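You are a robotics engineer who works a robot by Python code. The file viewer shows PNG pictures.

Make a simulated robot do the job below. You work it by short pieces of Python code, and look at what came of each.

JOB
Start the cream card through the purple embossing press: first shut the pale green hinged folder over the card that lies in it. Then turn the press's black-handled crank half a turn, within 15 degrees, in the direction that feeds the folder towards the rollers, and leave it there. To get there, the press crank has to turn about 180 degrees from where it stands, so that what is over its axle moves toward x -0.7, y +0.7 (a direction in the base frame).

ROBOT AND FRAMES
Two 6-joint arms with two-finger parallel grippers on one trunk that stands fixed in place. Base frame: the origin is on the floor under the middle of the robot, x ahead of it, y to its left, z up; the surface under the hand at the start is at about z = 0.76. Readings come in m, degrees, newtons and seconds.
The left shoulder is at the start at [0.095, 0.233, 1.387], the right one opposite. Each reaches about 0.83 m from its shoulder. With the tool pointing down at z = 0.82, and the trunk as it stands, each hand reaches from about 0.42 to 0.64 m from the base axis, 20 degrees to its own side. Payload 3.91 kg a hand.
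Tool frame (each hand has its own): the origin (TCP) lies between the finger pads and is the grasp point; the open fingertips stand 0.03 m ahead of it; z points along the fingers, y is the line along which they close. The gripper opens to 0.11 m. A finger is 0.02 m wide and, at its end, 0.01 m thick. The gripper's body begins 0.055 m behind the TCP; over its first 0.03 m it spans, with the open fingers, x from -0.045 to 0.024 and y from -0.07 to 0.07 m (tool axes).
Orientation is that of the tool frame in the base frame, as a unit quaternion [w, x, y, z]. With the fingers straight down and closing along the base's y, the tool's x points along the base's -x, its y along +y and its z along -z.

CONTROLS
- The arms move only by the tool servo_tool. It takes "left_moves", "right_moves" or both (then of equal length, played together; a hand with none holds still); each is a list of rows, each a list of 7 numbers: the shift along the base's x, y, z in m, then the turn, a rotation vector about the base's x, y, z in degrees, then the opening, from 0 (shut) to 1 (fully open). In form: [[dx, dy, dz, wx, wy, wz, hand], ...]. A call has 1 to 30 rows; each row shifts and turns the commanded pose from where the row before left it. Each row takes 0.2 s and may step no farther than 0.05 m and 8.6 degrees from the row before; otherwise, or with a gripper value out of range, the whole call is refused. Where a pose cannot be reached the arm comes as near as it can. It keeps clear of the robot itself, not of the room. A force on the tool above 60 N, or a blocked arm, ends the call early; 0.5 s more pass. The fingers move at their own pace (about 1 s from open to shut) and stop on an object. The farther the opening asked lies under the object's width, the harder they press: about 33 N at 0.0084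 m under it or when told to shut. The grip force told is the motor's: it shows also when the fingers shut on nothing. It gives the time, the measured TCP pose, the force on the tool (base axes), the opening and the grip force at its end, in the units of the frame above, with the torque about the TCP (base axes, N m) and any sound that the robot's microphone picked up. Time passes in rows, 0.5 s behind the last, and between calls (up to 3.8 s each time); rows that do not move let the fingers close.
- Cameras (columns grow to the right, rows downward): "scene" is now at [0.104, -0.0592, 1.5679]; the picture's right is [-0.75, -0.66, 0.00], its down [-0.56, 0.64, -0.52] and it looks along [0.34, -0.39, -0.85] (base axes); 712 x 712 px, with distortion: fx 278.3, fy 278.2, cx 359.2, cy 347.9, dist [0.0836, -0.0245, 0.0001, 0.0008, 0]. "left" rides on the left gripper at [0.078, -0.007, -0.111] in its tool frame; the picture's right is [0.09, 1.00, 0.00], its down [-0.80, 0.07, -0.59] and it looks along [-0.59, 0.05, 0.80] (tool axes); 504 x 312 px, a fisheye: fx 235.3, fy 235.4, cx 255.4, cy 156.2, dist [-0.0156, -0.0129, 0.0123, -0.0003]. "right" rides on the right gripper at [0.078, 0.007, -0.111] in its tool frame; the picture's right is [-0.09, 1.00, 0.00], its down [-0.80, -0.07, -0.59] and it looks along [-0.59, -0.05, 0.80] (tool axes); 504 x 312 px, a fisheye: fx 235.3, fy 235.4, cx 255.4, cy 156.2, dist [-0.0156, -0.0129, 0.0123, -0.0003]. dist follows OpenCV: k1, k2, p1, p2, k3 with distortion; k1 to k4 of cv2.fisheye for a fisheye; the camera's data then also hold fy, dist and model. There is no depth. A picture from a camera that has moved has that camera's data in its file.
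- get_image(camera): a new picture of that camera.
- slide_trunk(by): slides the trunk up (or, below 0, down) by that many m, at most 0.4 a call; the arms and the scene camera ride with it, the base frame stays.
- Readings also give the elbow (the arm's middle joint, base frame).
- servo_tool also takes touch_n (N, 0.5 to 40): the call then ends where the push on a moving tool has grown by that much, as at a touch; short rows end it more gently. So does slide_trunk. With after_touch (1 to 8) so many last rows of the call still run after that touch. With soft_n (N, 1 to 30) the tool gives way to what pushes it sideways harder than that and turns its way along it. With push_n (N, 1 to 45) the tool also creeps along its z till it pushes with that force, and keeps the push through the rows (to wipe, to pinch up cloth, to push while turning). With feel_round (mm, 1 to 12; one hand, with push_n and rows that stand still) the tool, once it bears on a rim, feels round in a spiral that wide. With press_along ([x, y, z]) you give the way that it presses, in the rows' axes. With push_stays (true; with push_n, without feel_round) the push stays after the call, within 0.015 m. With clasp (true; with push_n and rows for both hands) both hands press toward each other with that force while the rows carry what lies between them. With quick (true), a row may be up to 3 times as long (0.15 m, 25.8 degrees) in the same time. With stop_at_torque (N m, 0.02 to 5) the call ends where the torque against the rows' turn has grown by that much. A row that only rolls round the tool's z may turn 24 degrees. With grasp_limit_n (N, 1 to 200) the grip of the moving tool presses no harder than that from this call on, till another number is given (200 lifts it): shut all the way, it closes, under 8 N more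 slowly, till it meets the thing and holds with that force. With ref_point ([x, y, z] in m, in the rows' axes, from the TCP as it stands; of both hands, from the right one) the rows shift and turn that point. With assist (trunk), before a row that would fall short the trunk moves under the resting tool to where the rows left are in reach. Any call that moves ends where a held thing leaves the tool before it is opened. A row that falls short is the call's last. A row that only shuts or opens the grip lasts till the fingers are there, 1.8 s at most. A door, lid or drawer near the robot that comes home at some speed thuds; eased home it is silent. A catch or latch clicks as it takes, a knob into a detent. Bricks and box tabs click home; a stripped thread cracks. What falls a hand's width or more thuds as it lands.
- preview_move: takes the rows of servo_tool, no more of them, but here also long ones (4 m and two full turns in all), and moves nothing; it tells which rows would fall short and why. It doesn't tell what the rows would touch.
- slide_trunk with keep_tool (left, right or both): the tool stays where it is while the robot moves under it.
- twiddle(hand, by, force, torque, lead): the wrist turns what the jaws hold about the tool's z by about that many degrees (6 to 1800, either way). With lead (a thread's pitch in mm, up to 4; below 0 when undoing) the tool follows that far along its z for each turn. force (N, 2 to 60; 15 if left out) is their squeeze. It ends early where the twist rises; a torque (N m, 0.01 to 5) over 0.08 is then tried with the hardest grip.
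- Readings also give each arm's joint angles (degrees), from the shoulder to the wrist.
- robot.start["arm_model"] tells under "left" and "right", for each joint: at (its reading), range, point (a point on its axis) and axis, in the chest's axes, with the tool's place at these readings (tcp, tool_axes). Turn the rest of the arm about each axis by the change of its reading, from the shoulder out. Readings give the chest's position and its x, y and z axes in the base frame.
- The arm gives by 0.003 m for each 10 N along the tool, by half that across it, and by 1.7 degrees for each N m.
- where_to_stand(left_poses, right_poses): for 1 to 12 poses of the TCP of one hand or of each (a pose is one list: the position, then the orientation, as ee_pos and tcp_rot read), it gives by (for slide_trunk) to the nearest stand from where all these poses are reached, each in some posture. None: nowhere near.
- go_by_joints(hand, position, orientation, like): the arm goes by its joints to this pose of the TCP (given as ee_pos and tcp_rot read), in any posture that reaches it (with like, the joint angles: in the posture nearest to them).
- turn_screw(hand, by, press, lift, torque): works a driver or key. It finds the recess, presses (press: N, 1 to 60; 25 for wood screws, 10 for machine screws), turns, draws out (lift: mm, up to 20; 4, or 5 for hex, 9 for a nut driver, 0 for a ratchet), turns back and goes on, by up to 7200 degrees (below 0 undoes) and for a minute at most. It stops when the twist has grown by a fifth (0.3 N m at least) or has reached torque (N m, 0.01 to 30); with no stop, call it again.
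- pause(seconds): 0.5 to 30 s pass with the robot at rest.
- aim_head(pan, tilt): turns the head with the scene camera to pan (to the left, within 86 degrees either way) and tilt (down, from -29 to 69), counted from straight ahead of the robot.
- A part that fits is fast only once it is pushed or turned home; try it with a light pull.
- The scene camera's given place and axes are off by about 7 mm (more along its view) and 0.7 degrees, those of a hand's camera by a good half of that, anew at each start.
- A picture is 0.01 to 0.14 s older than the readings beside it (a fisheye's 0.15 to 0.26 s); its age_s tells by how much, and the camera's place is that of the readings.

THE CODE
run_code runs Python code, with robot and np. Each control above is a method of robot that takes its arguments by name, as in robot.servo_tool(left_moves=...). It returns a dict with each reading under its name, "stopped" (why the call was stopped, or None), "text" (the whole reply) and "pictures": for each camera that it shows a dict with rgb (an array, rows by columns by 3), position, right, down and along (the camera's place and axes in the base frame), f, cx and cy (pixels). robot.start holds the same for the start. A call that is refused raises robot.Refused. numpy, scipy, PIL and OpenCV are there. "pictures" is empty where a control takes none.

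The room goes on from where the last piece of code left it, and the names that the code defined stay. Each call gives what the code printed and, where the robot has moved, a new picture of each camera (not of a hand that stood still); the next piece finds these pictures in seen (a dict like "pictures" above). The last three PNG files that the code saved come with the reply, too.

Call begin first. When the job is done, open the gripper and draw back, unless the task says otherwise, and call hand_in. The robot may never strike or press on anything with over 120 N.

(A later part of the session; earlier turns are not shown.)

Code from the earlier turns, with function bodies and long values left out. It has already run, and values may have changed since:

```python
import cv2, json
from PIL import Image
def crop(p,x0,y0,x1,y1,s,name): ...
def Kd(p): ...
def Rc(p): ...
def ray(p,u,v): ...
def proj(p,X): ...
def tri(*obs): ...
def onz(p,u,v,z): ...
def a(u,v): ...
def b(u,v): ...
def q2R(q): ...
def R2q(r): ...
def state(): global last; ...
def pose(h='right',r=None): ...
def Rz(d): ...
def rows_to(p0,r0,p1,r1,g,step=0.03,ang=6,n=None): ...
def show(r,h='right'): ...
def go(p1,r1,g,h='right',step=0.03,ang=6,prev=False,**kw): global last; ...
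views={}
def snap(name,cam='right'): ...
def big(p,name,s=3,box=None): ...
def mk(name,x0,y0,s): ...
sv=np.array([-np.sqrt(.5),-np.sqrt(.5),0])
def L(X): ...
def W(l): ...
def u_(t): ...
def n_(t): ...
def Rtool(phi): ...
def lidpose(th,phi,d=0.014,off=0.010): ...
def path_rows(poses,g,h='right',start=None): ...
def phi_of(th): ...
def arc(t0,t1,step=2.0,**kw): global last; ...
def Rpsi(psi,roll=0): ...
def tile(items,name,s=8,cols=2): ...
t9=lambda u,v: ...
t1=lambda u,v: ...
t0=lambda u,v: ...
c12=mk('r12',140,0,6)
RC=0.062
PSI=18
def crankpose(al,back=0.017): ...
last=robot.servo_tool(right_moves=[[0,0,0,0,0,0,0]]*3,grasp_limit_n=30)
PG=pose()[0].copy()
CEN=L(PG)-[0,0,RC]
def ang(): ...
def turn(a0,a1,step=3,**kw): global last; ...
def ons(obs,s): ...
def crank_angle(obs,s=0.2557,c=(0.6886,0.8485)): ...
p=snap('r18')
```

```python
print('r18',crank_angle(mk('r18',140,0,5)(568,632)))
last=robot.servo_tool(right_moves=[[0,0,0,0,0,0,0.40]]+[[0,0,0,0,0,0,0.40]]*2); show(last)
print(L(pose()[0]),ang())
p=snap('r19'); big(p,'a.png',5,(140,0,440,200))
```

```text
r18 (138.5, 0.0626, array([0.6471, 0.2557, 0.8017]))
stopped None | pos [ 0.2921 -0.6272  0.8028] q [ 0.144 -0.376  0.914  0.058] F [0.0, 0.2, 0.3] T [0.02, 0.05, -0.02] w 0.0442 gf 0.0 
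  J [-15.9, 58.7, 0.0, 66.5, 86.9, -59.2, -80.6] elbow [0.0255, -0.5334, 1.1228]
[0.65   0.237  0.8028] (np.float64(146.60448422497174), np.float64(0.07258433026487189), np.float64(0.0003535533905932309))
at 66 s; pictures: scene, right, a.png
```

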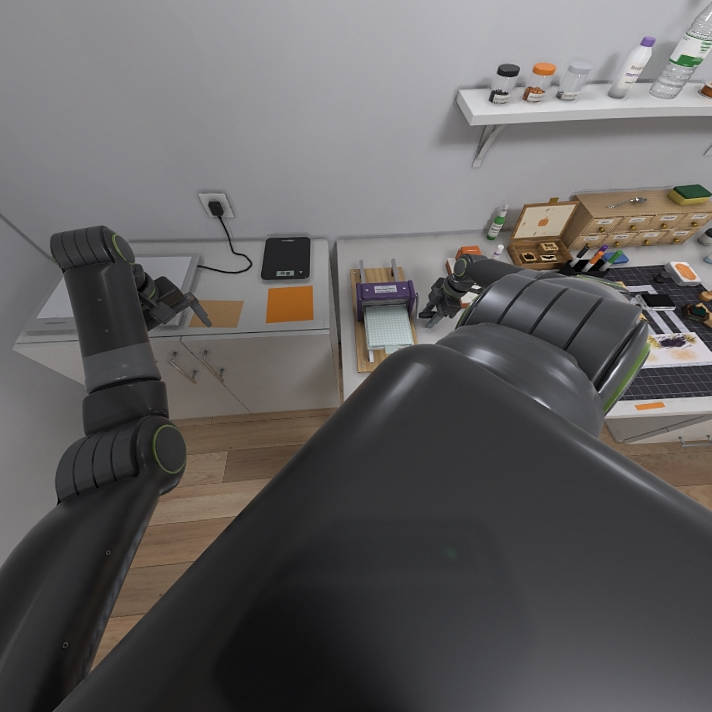

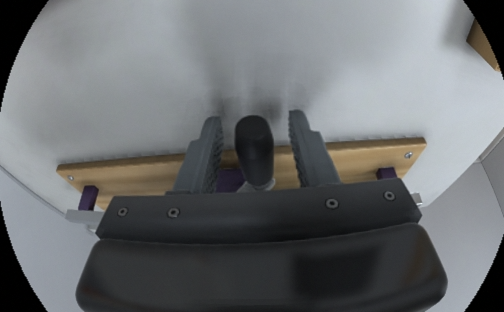

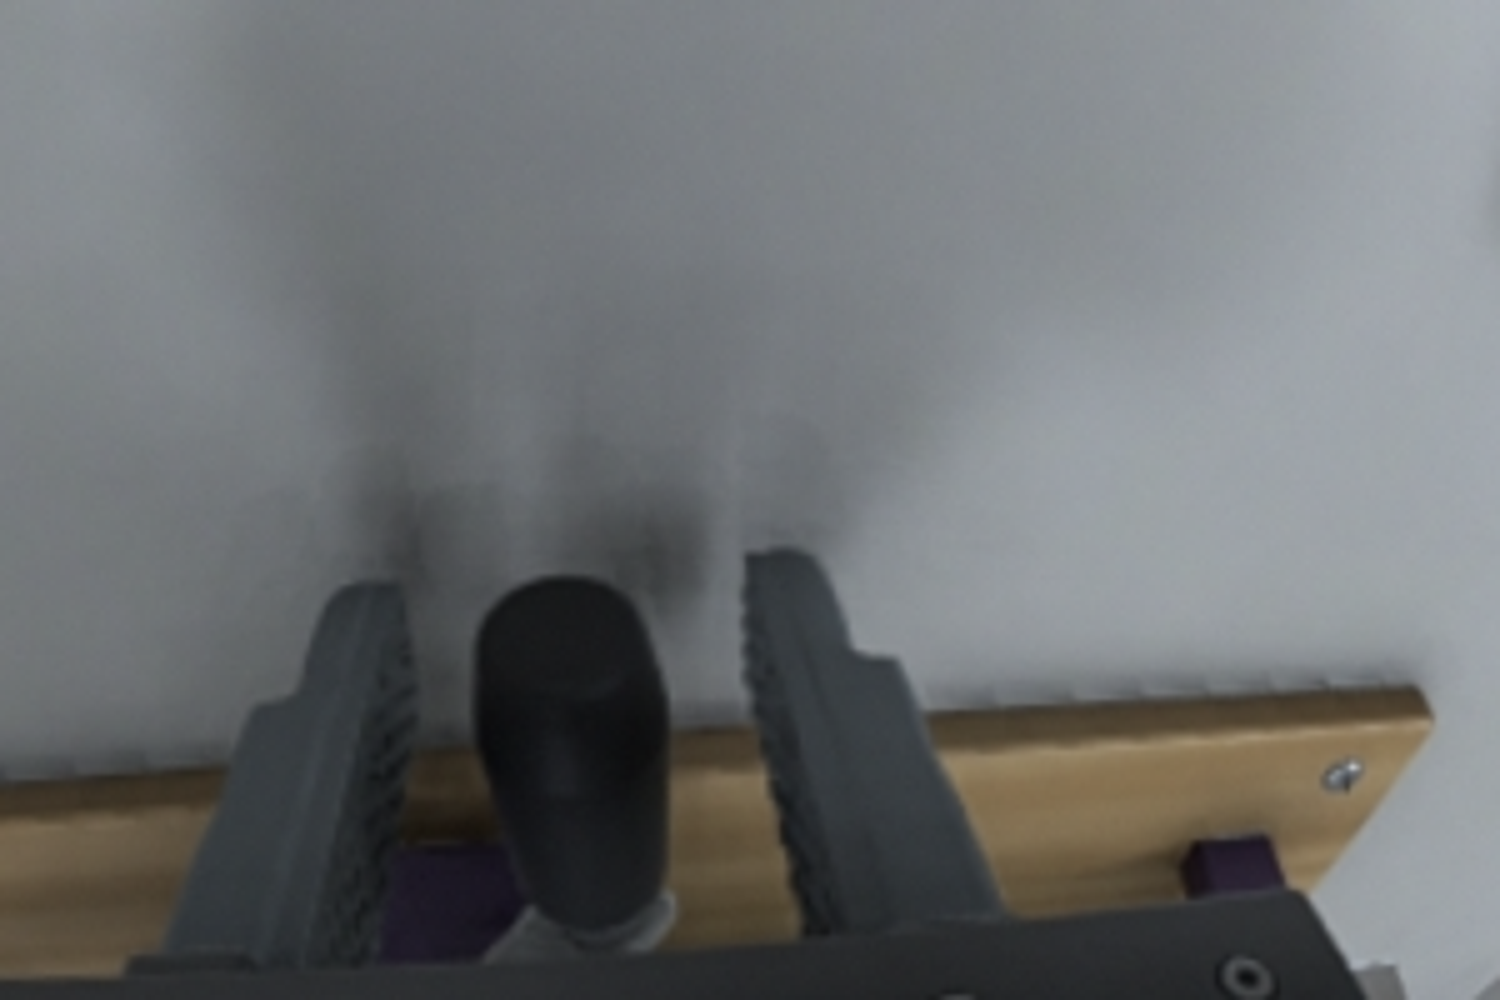

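```python
a_now,_,l=crank_angle(mk('r19',140,0,5)(562,635)); print(a_now,l)
AX=np.array([0.6905,0.231,0.8485])
def cp(al,roll,back=0.017):
    a=np.radians(al); Rr=Rpsi(PSI,roll); return W(AX+RC*np.array([-np.sin(a),0,np.cos(a)]))-Rr.apply([0,0,1])*back,Rr
tg=[cp(a_now,0),cp(a_now,-10),cp(a_now,-22),cp(160,-11),cp(181,0)]
t=robot.preview_move(right_moves=path_rows(tg,0.4))['text']; print(t[:500])
if t.startswith('every row'):
    go(*cp(a_now,0),0.4,step=0.006,touch_n=5)
    if not last['stopped']:
        poses=[cp(a_now,r) for r in np.linspace(0,-22,9)[1:]]
        last=robot.servo_tool(right_moves=path_rows(poses,0.4),touch_n=5); show(last)
        print('err',L(pose()[0]-poses[-1][0]))
p=snap('r20'); big(p,'a.png',5,(140,0,440,200))
```

```text
138.3 [0.6471 0.2557 0.802 ]
every row is in reach
stopped stopped in row 3 (right hand): the force on the tool changed by as much as was asked; the commanded pose now lies on the row's line, as far along as the tool got | pos [ 0.2991 -0.6341  0.82  ] q [ 0.142 -0.38   0.912  0.06 ] F [1.3, 0.5, 0.0] T [-0.02, -0.04, 0.0] w 0.0446 gf 0.1 
  J [-15.4, 60.9, 0.0, 66.7, 88.6, -60.7, -80.5] elbow [0.0307, -0.5397, 1.1332]
at 67 s; pictures: scene, right, a.png
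```

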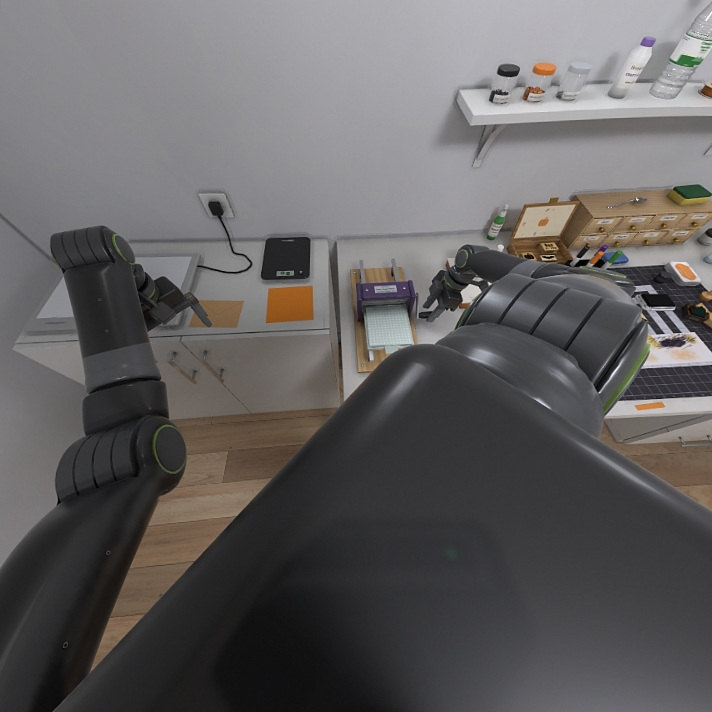

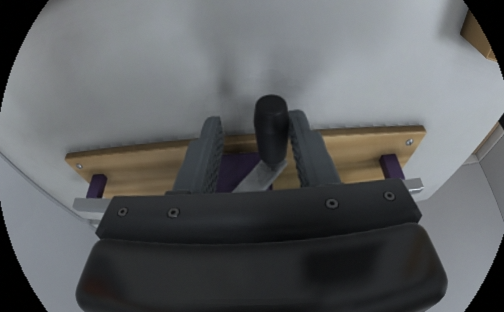

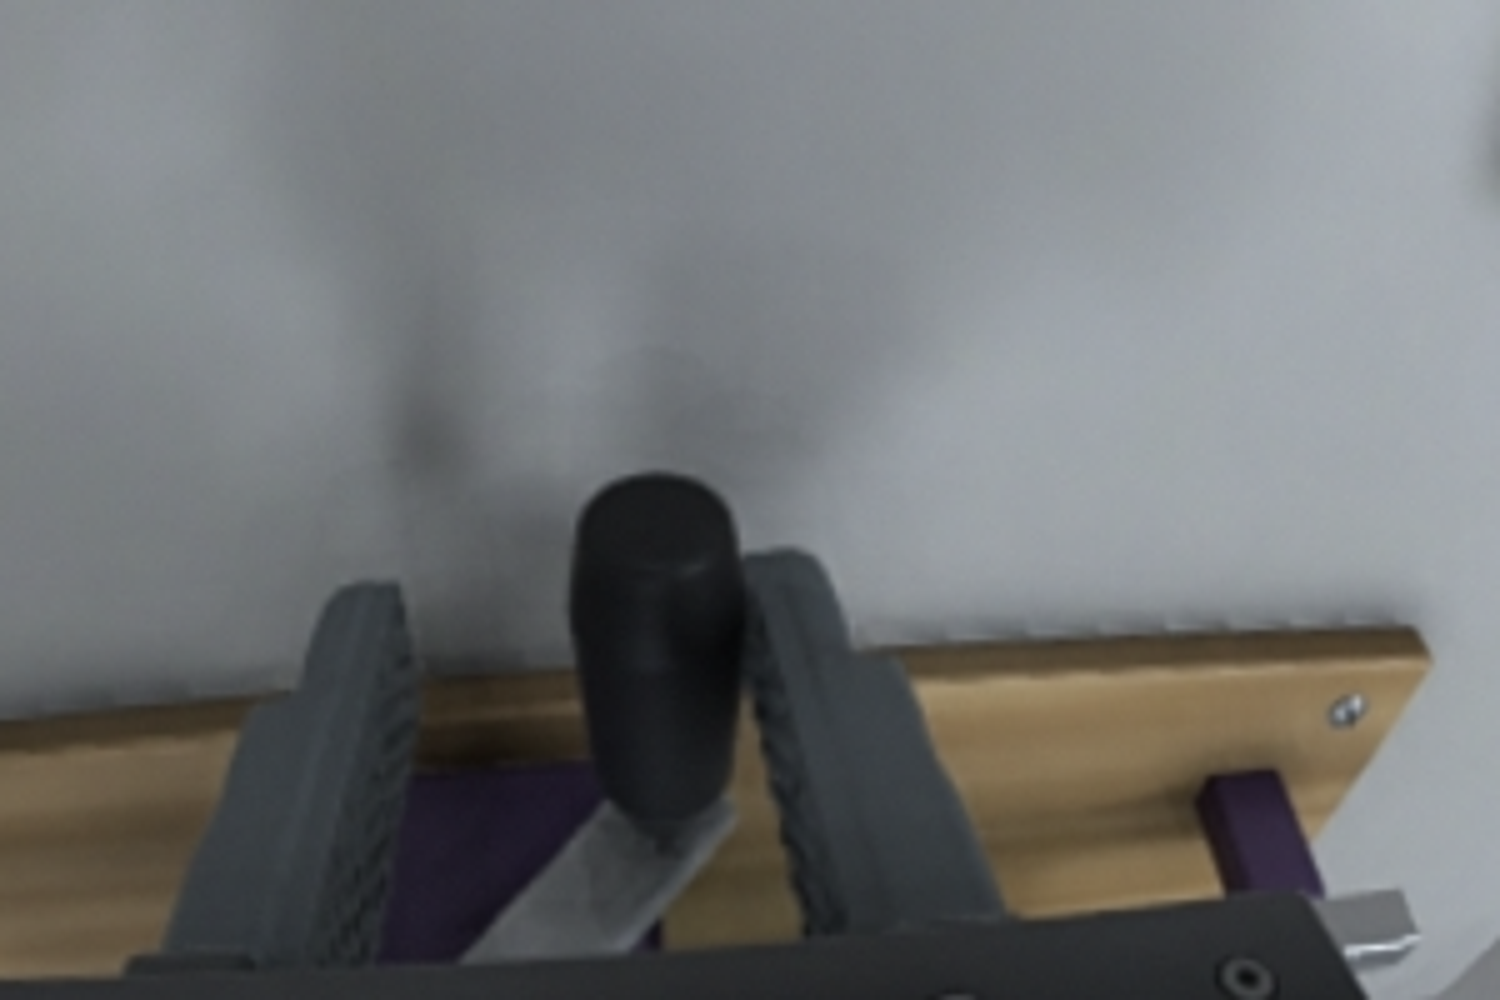

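```python
a_now,_,l=crank_angle(mk('r20',140,0,5)(656,522)); print(a_now,l)
go(*cp(a_now,0),0.4,step=0.004,touch_n=6)
print('err',L(pose()[0]-cp(a_now,0)[0]))
if not last['stopped'] and np.linalg.norm(pose()[0]-cp(a_now,0)[0])<0.005:
    poses=[cp(a_now,r) for r in np.linspace(0,-22,9)[1:]]
    last=robot.servo_tool(right_moves=path_rows(poses,0.4),touch_n=5); show(last)
    print('err',L(pose()[0]-poses[-1][0]))
p=snap('r21'); big(p,'a.png',5,(140,0,440,200))
```

```text
139.1 [0.6477 0.2557 0.8013]
stopped None | pos [ 0.2933 -0.6268  0.817 ] q [ 0.147 -0.375  0.913  0.061] F [-0.5, 1.0, -0.1] T [-0.02, -0.02, 0.0] w 0.0442 gf 0.1 
  J [-17.4, 60.9, 0.0, 68.8, 89.2, -59.1, -79.5] elbow [0.0206, -0.5398, 1.135]
err [ 0.0007 -0.0004 -0.0008]
stopped None | pos [ 0.296  -0.6317  0.8165] q [ 0.072 -0.344  0.907  0.232] F [0.8, 0.3, 0.0] T [0.03, 0.01, -0.01] w 0.0442 gf 0.1 
  J [2.7, 56.6, 0.0, 41.5, 83.8, -88.2, -87.7] elbow [0.1145, -0.5277, 1.1084]
err [ 0.      0.0011 -0.0001]
at 70 s; pictures: scene, right, a.png
```

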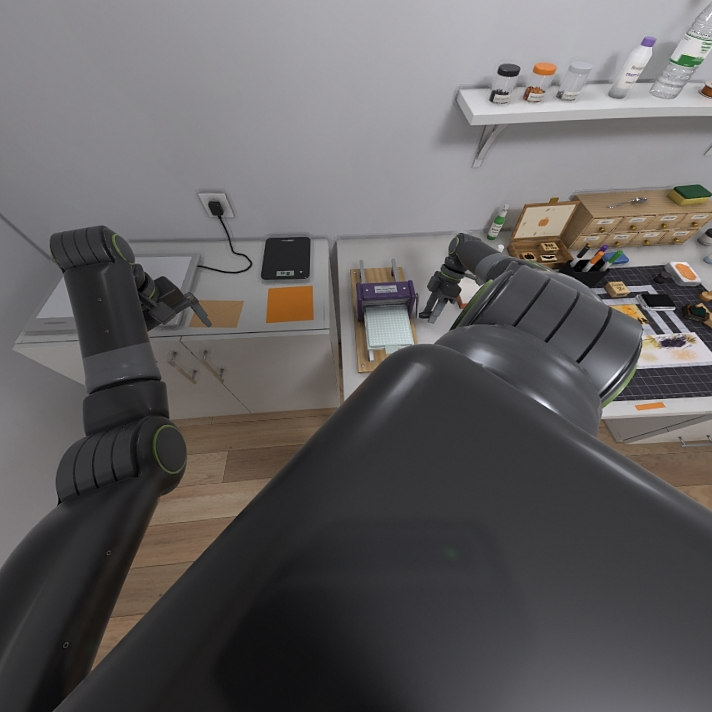

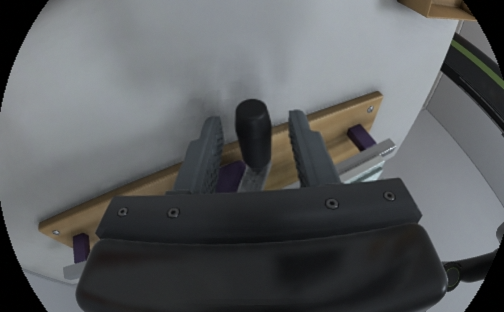

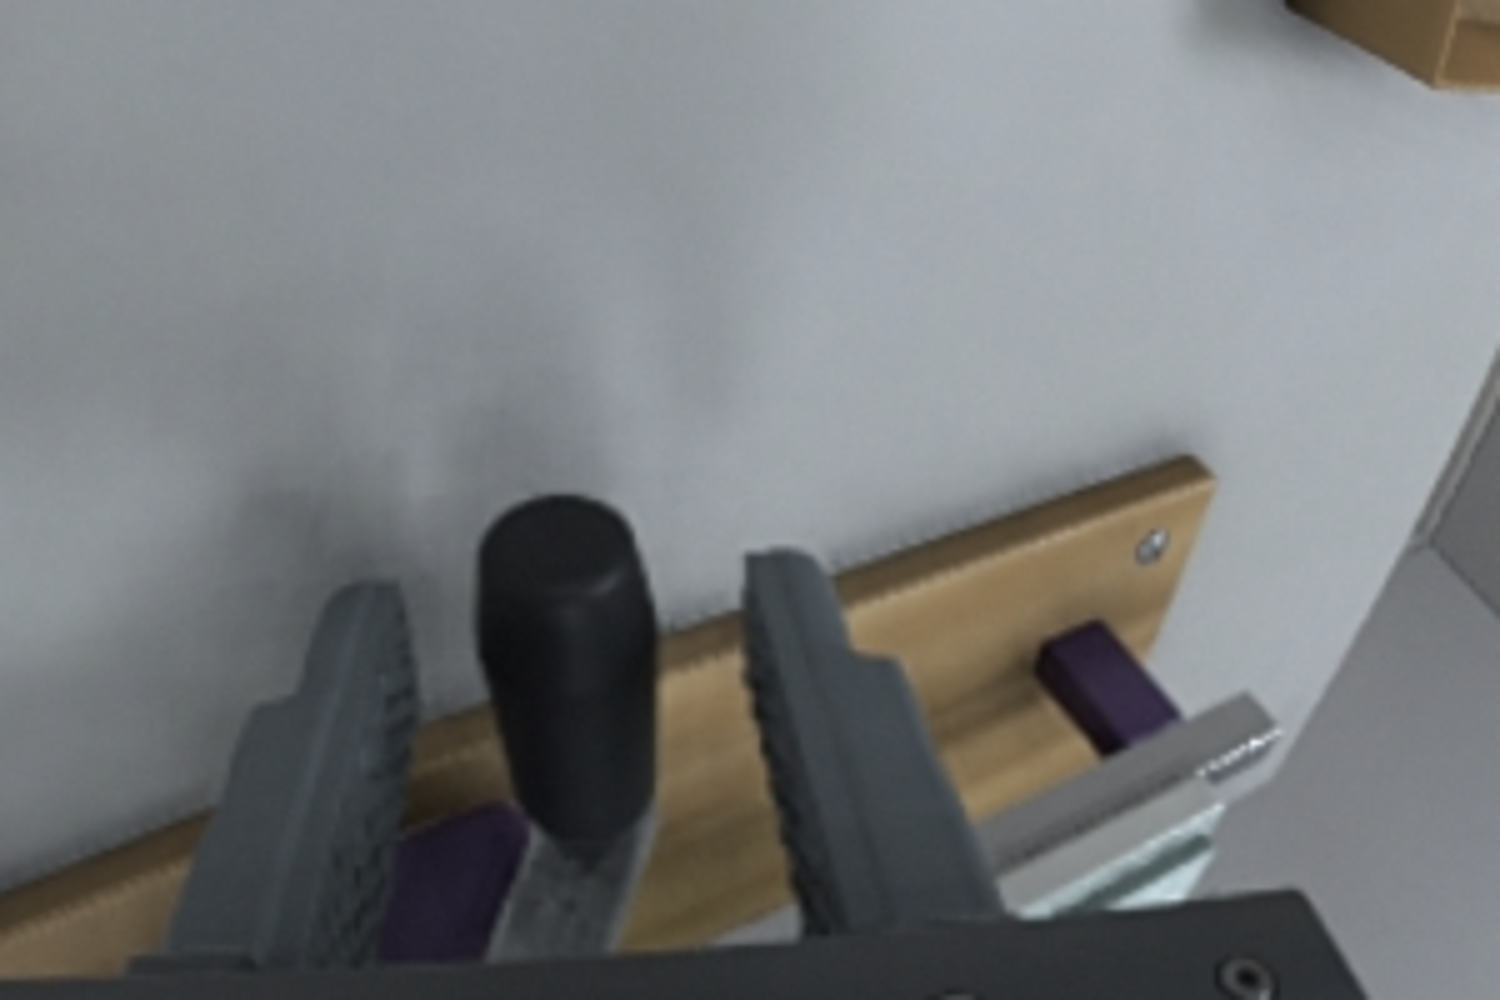

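```python
print(crank_angle(mk('r21',140,0,5)(555,545)))
last=robot.servo_tool(right_moves=[[0,0,0,0,0,0,0]]*3,grasp_limit_n=10); show(last)
def turn2(a0,a1,r0,r1,n=7,**kw):
    global last
    poses=[cp(a,r) for a,r in zip(np.linspace(a0,a1,n+1),np.linspace(r0,r1,n+1))]
    rows=path_rows(poses[1:],0,start=poses[0])+[[0]*7]*3
    last=robot.servo_tool(right_moves=rows,**kw); show(last)
    F=L(last['right_force']); a=np.radians(a1)
    print('err',L(pose()[0]-poses[-1][0]),'F tang',F@[-np.cos(a),0,-np.sin(a)],'F rad',F@[-np.sin(a),0,np.cos(a)])
turn2(139,161,-22,-9,touch_n=15)
p=snap('r22'); big(p,'a.png',5,(140,0,440,200))
```

```text
(138.0, 0.0594, array([0.6489, 0.2557, 0.8044]))
stopped None | pos [ 0.296  -0.6321  0.8165] q [ 0.072 -0.344  0.907  0.232] F [-0.5, 0.0, 2.4] T [-0.04, -0.05, -0.02] w 0.0229 gf 9.6 
  J [3.1, 56.5, 0.0, 40.9, 83.5, -88.4, -88.1] elbow [0.1157, -0.5242, 1.1069]
stopped None | pos [ 0.3075 -0.6424  0.8056] q [ 0.115 -0.367  0.914  0.129] F [-3.0, -0.2, -0.4] T [0.02, 0.03, 0.0] w 0.0226 gf 10.3 
  J [-4.0, 57.3, 0.0, 51.2, 85.6, -73.5, -86.6] elbow [0.0827, -0.5277, 1.1088]
err [-0.0012  0.0006 -0.0002] F tang -1.7418040085406798 F rad 1.0227994895538521
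at 75 s; pictures: scene, right, a.png
```

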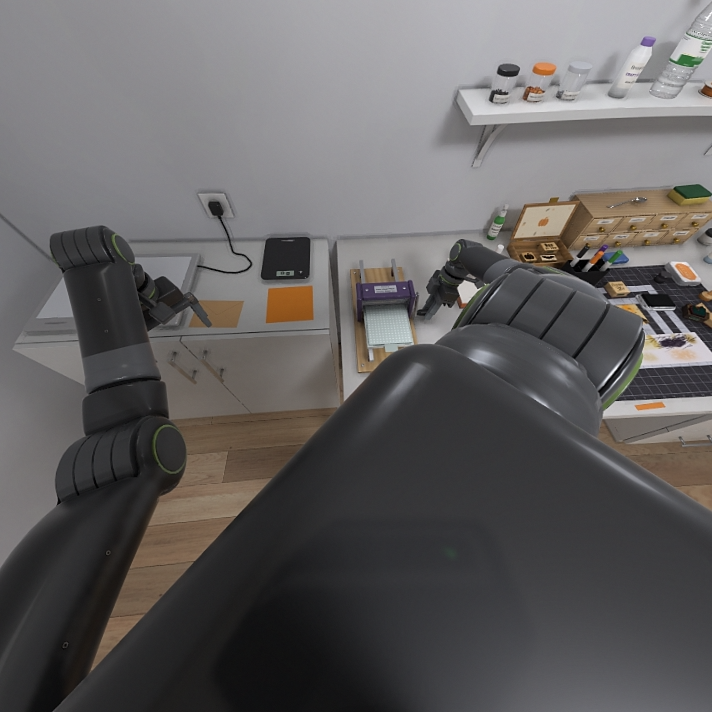

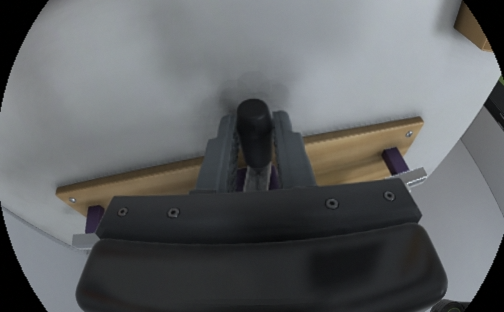

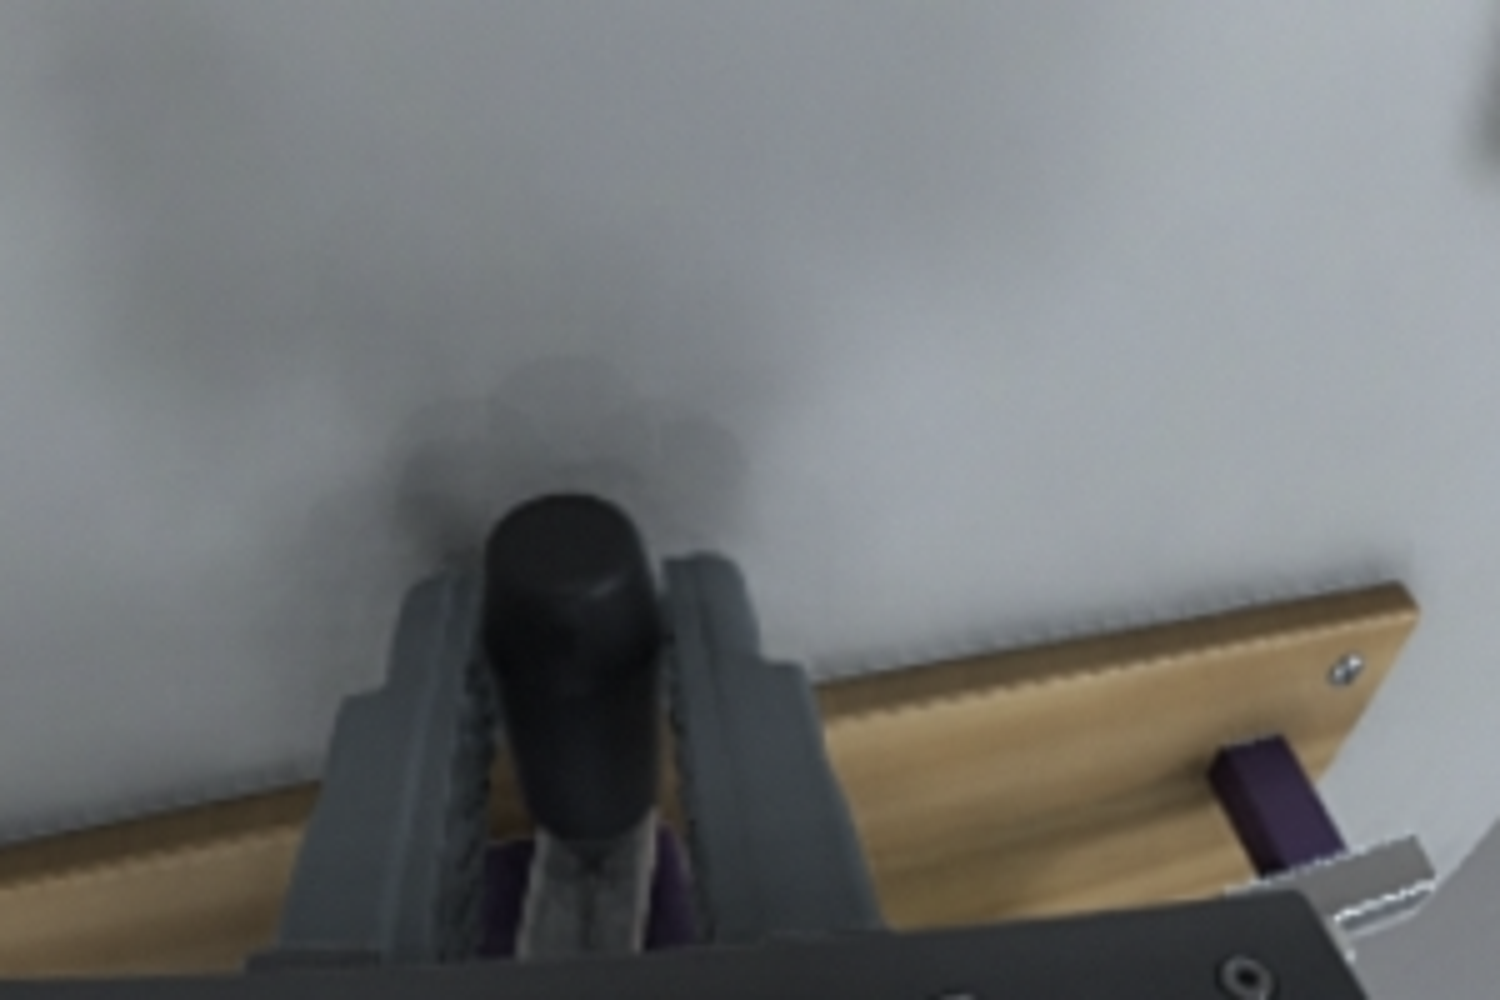

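```python
print(crank_angle(mk('r22',140,0,5)(562,543)))
turn2(161,181.5,-9,2,touch_n=12)
if not last['stopped']:
    last=robot.servo_tool(right_moves=[[0,0,0,0,0,0,0.45]]*2); show(last)
p=snap('r23'); big(p,'a.png',5,(140,0,440,200))
```

```text
(160.5, 0.0607, array([0.6684, 0.2557, 0.7913]))
stopped None | pos [ 0.321  -0.6555  0.8017] q [ 0.152 -0.382  0.911  0.043] F [-2.6, 2.5, 0.0] T [-0.06, -0.05, 0.0] w 0.0229 gf 10.4 
  J [-7.7, 57.6, 0.0, 55.8, 86.2, -61.5, -87.6] elbow [0.062, -0.5301, 1.1085]
err [-0.0011  0.0003 -0.001 ] F tang -3.605008814100406 F rad -0.0944004780622609
stopped None | pos [ 0.3215 -0.6554  0.8012] q [ 0.151 -0.382  0.911  0.044] F [-0.3, 0.1, -0.3] T [-0.04, -0.03, -0.02] w 0.0501 gf 0.1 
  J [-7.7, 57.7, 0.0, 55.7, 86.2, -61.6, -87.7] elbow [0.0639, -0.5316, 1.1094]
at 78 s; pictures: scene, right, a.png
```

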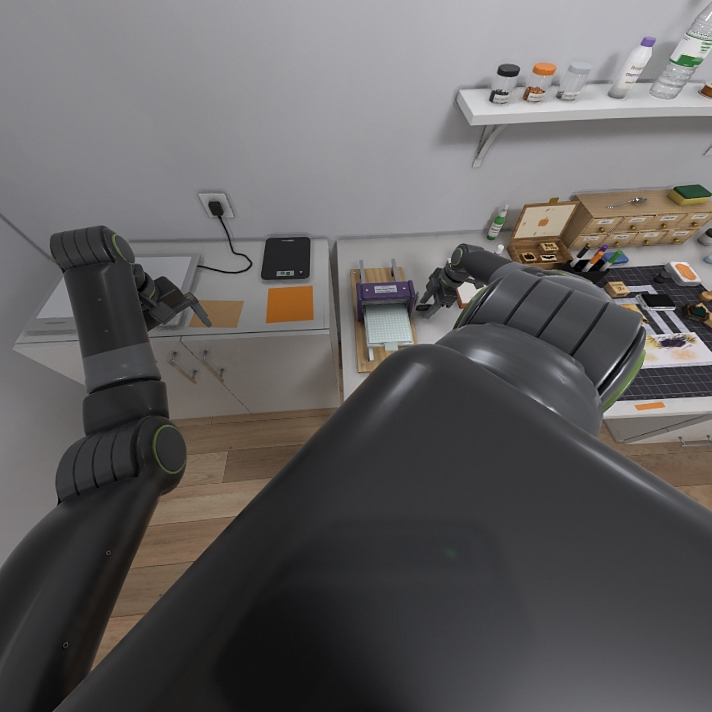

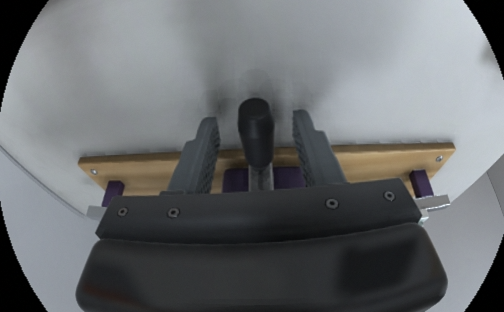

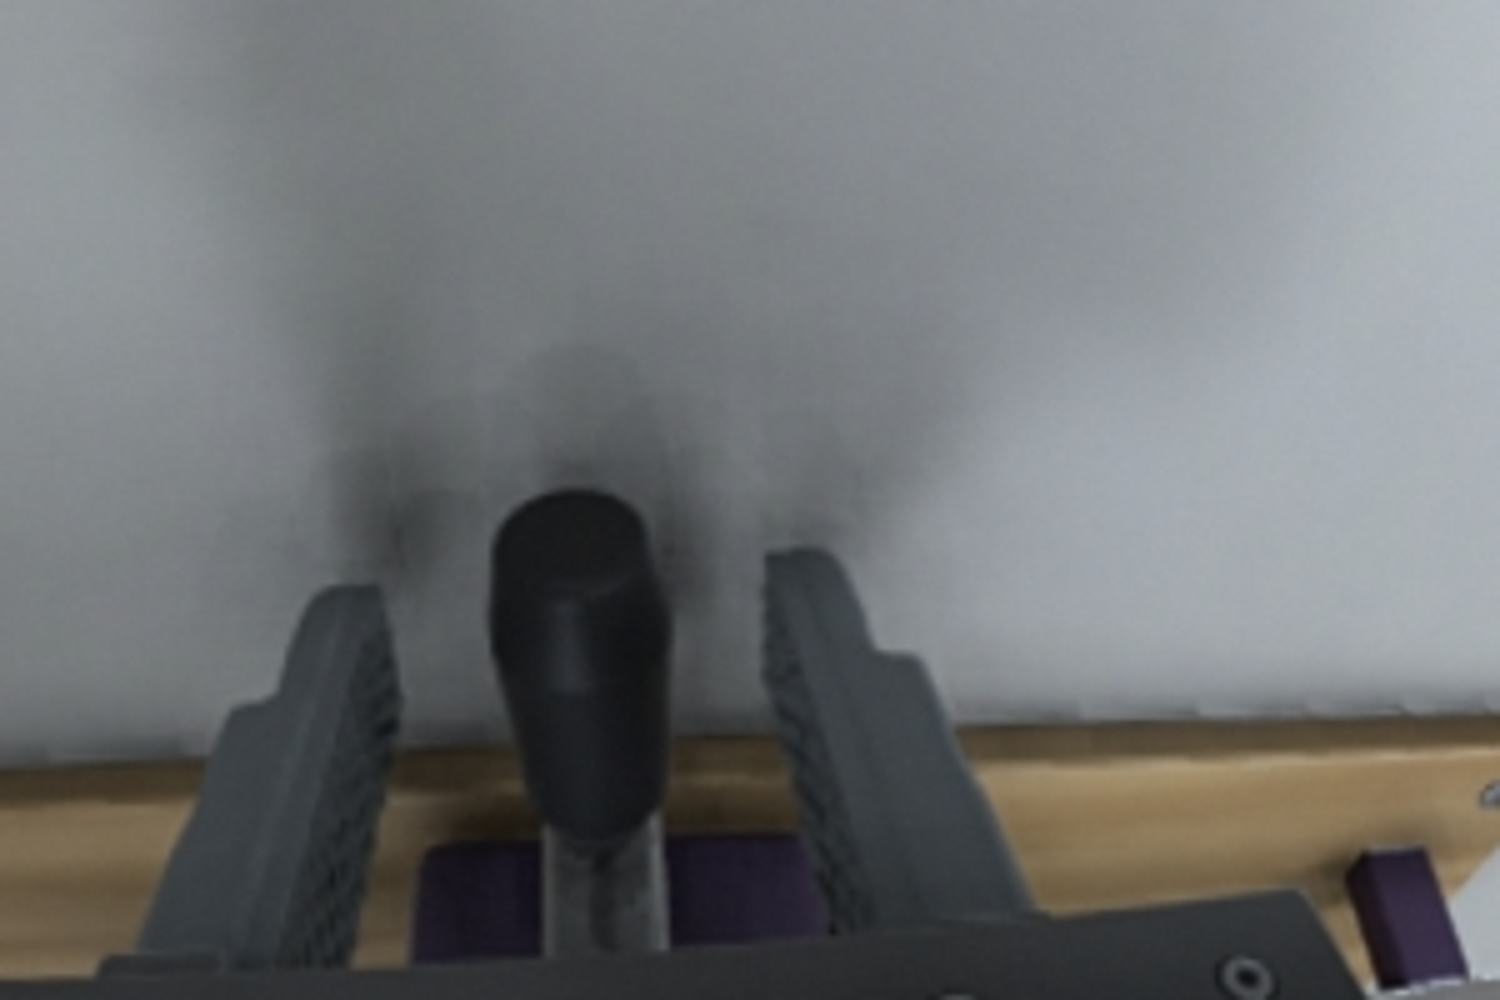

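```python
print(crank_angle(mk('r23',140,0,5)(571,540)))
p0,r0=pose()
go(p0-r0.apply([0,0,1])*0.06,r0,0.45,step=0.01,touch_n=6)
if not last['stopped']:
    go(W([0.685,0.27,0.93]),Rpsi(12),1,step=0.02)
    p=snap('r24'); big(p,'a.png',5,(110,0,410,200))
    go(W([0.64,0.15,0.99]),Rpsi(0),1,prev=True)
```

```text
(179.6, 0.0626, array([0.6881, 0.2557, 0.7859]))
stopped None | pos [ 0.3064 -0.6666  0.8601] q [ 0.151 -0.382  0.911  0.044] F [0.7, -0.6, -0.7] T [-0.02, 0.02, 0.0] w 0.0501 gf 0.1 
  J [-16.0, 66.8, 0.0, 65.3, 95.0, -60.6, -83.2] elbow [0.0335, -0.555, 1.1653]
stopped None | pos [ 0.2935 -0.676   0.9295] q [ 0.098 -0.383  0.918  0.041] F [0.6, 0.5, 0.2] T [-0.01, 0.0, 0.0] w 0.1099 gf 0.2 
  J [-24.9, 79.9, 0.0, 74.6, 101.4, -60.5, -74.7] elbow [0.0284, -0.5811, 1.2439]
every row is in reach
at 83 s; pictures: scene, right, a.png
```

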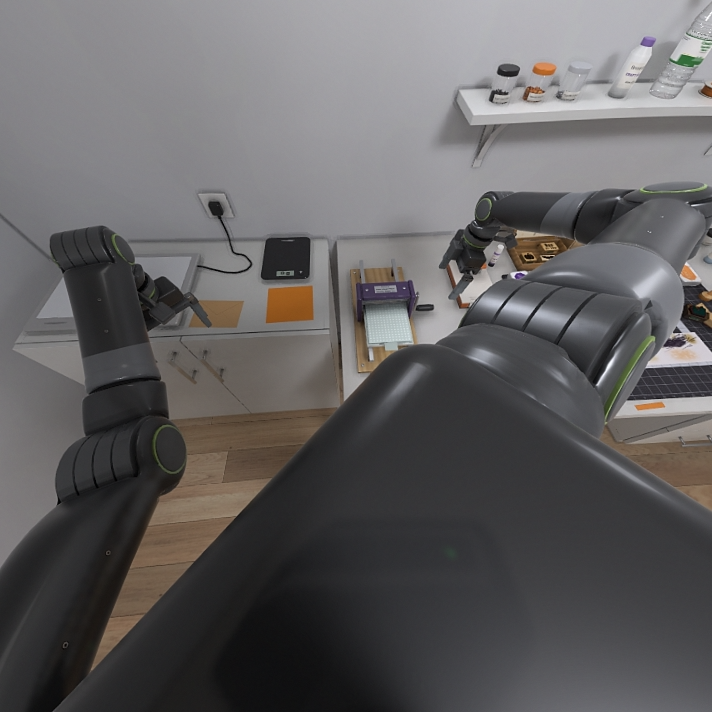

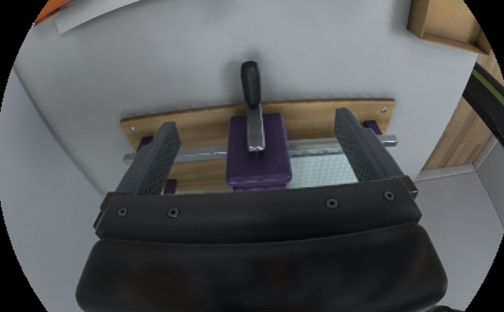

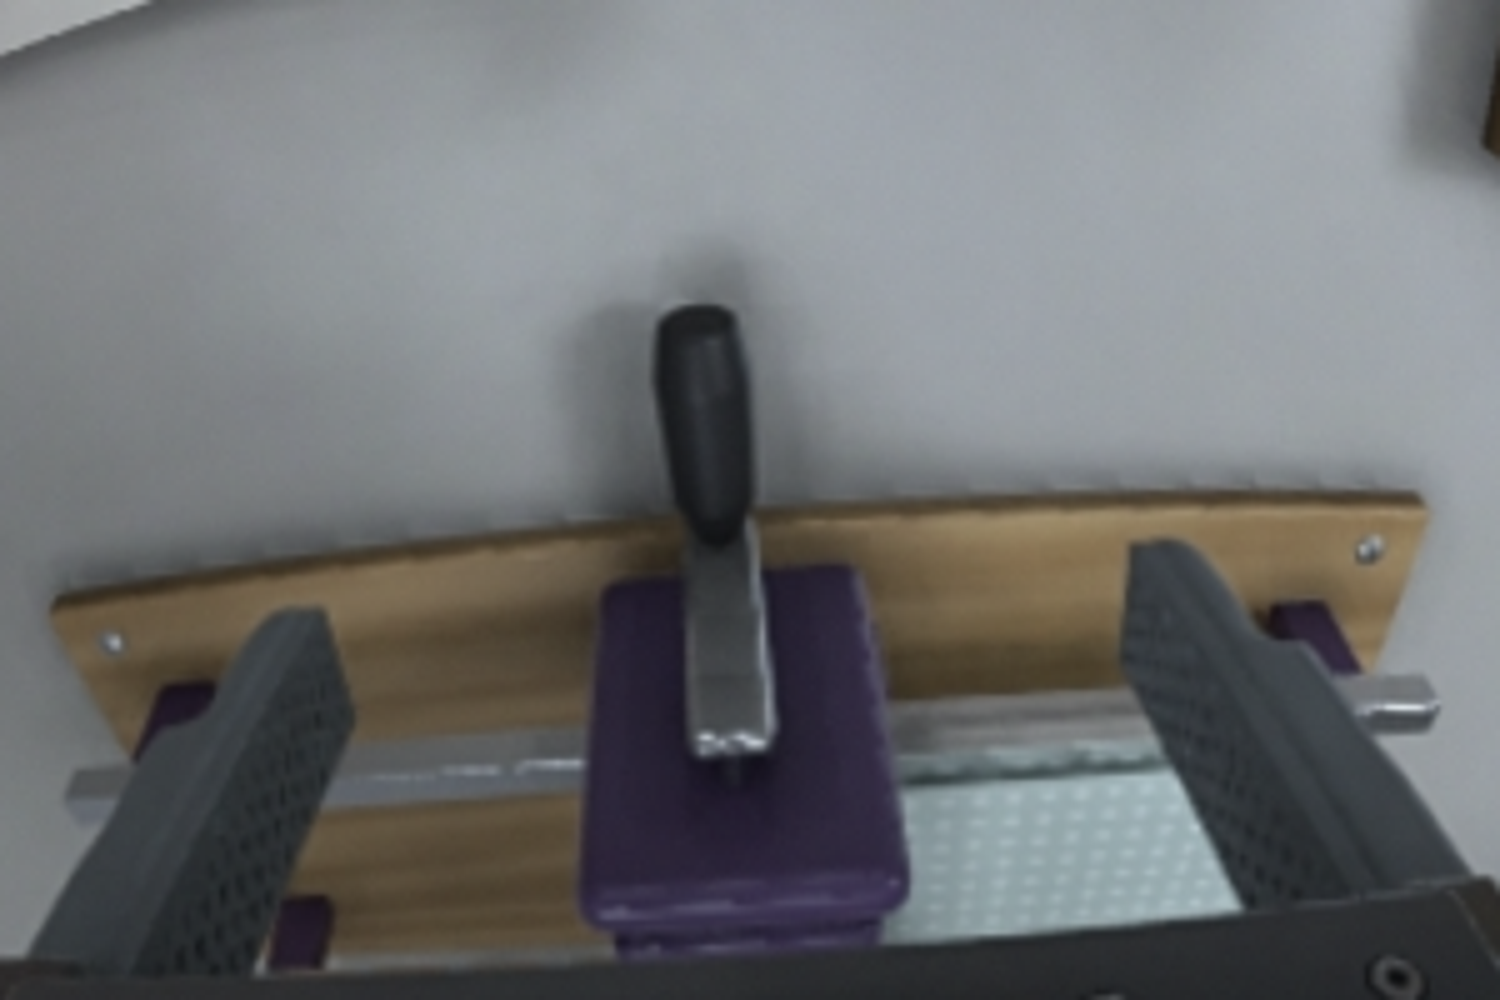

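```python
print(crank_angle(mk('r24',110,0,5)(696,320)))
last=robot.slide_trunk(by=0.08); show(last)
go(W([0.64,0.14,1.06]),Rpsi(0),1,step=0.02)
last=robot.pause(seconds=2)
p=snap('r25'); big(p,'a.png',5,(110,0,410,200))
s_=snap('s1','scene')
A=cv2.resize(views['s0']['rgb'][200:420,200:560],None,fx=3,fy=3,interpolation=cv2.INTER_CUBIC);B=cv2.resize(s_['rgb'][200:420,200:560],None,fx=3,fy=3,interpolation=cv2.INTER_CUBIC)
Image.fromarray(np.vstack([A,B])).save('b.png')
```

```text
(-178.7, 0.0625, array([0.69  , 0.2557, 0.7861]))
stopped None | pos [ 0.2944 -0.6756  1.0087] q [ 0.098 -0.383  0.918  0.041] F [-0.2, 0.1, 0.0] T [-0.01, 0.02, -0.02] w 0.1099 gf 0.1 
  J [-25.2, 80.3, 0.0, 74.7, 101.9, -60.3, -74.8] elbow [0.032, -0.5783, 1.3236]
stopped None | pos [ 0.3526 -0.5522  1.0624] q [ 0.002 -0.38   0.925 -0.005] F [0.7, 0.5, -0.5] T [-0.01, 0.05, -0.03] w 0.1099 gf 0.0 
  J [-12.5, 78.6, 0.0, 103.4, 75.6, -80.4, -34.3] elbow [0.0641, -0.5782, 1.3054]
at 88 s; pictures: scene, right, left, a.png, b.png
```

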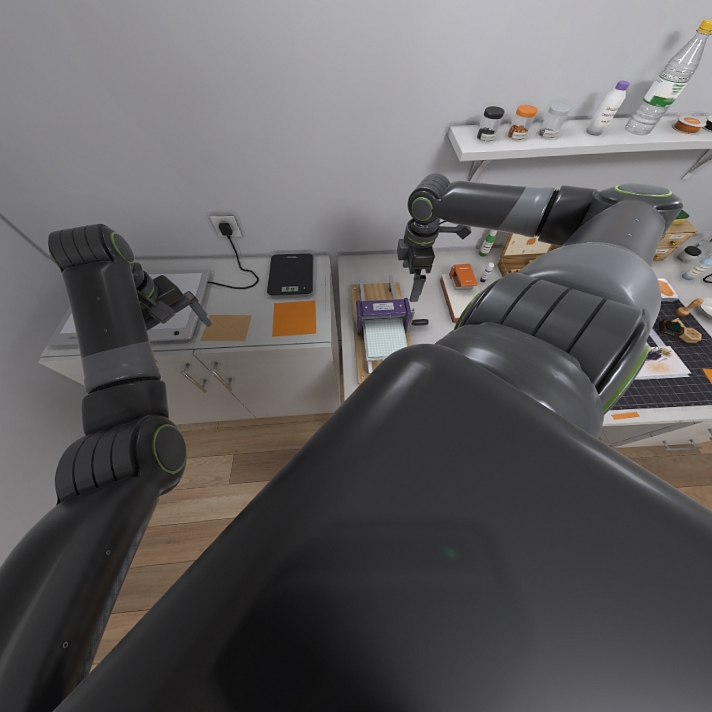

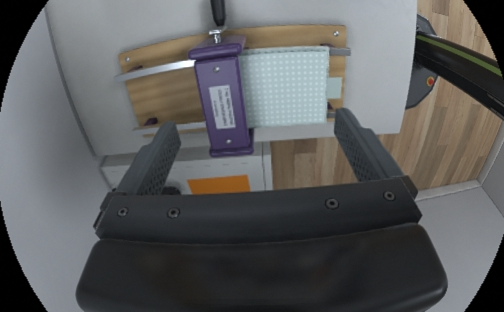

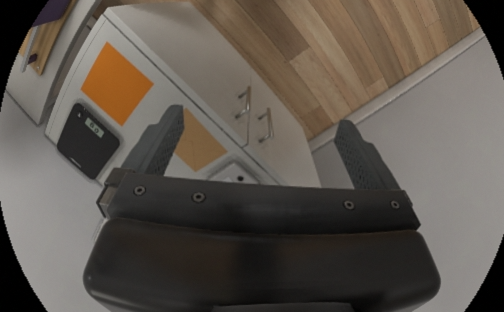

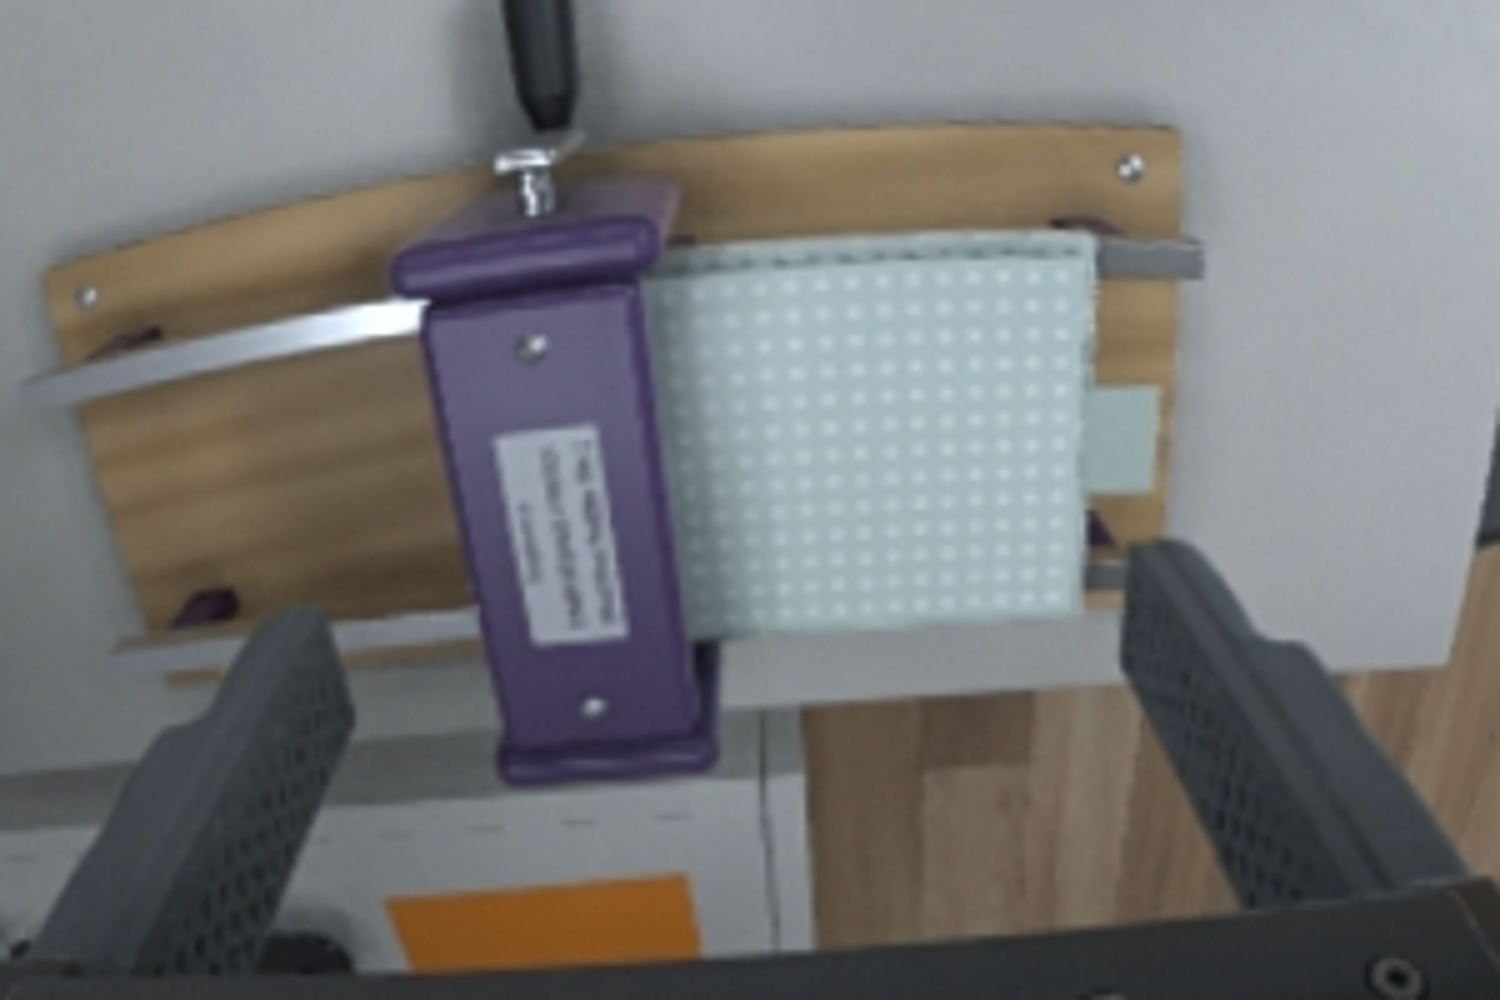

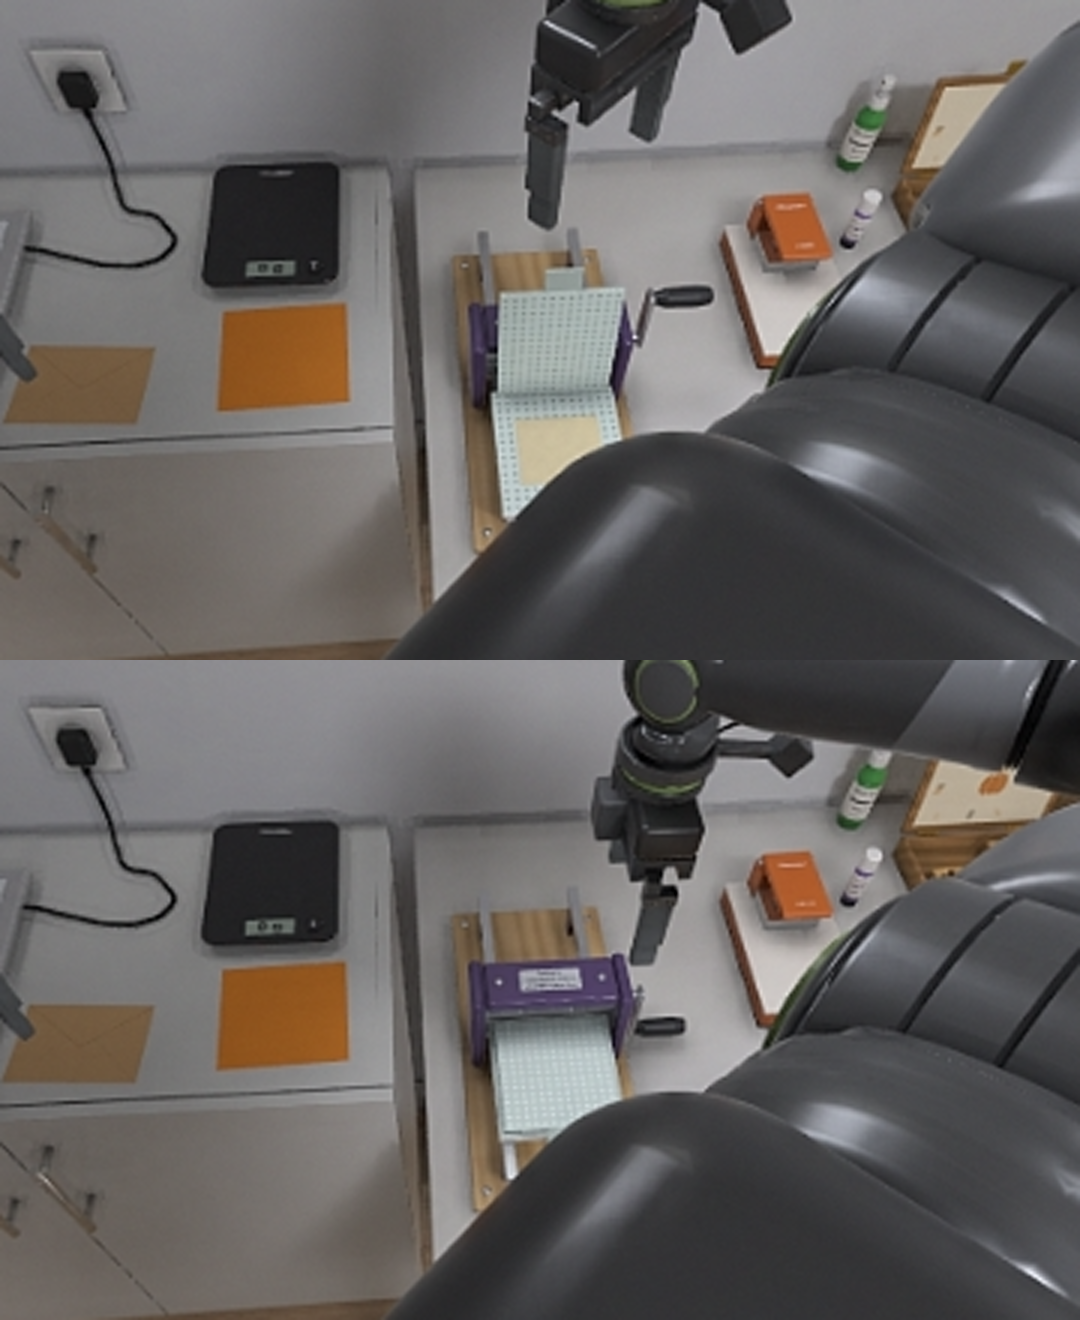

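Request:
hand_in()

```text
Handed in.
```

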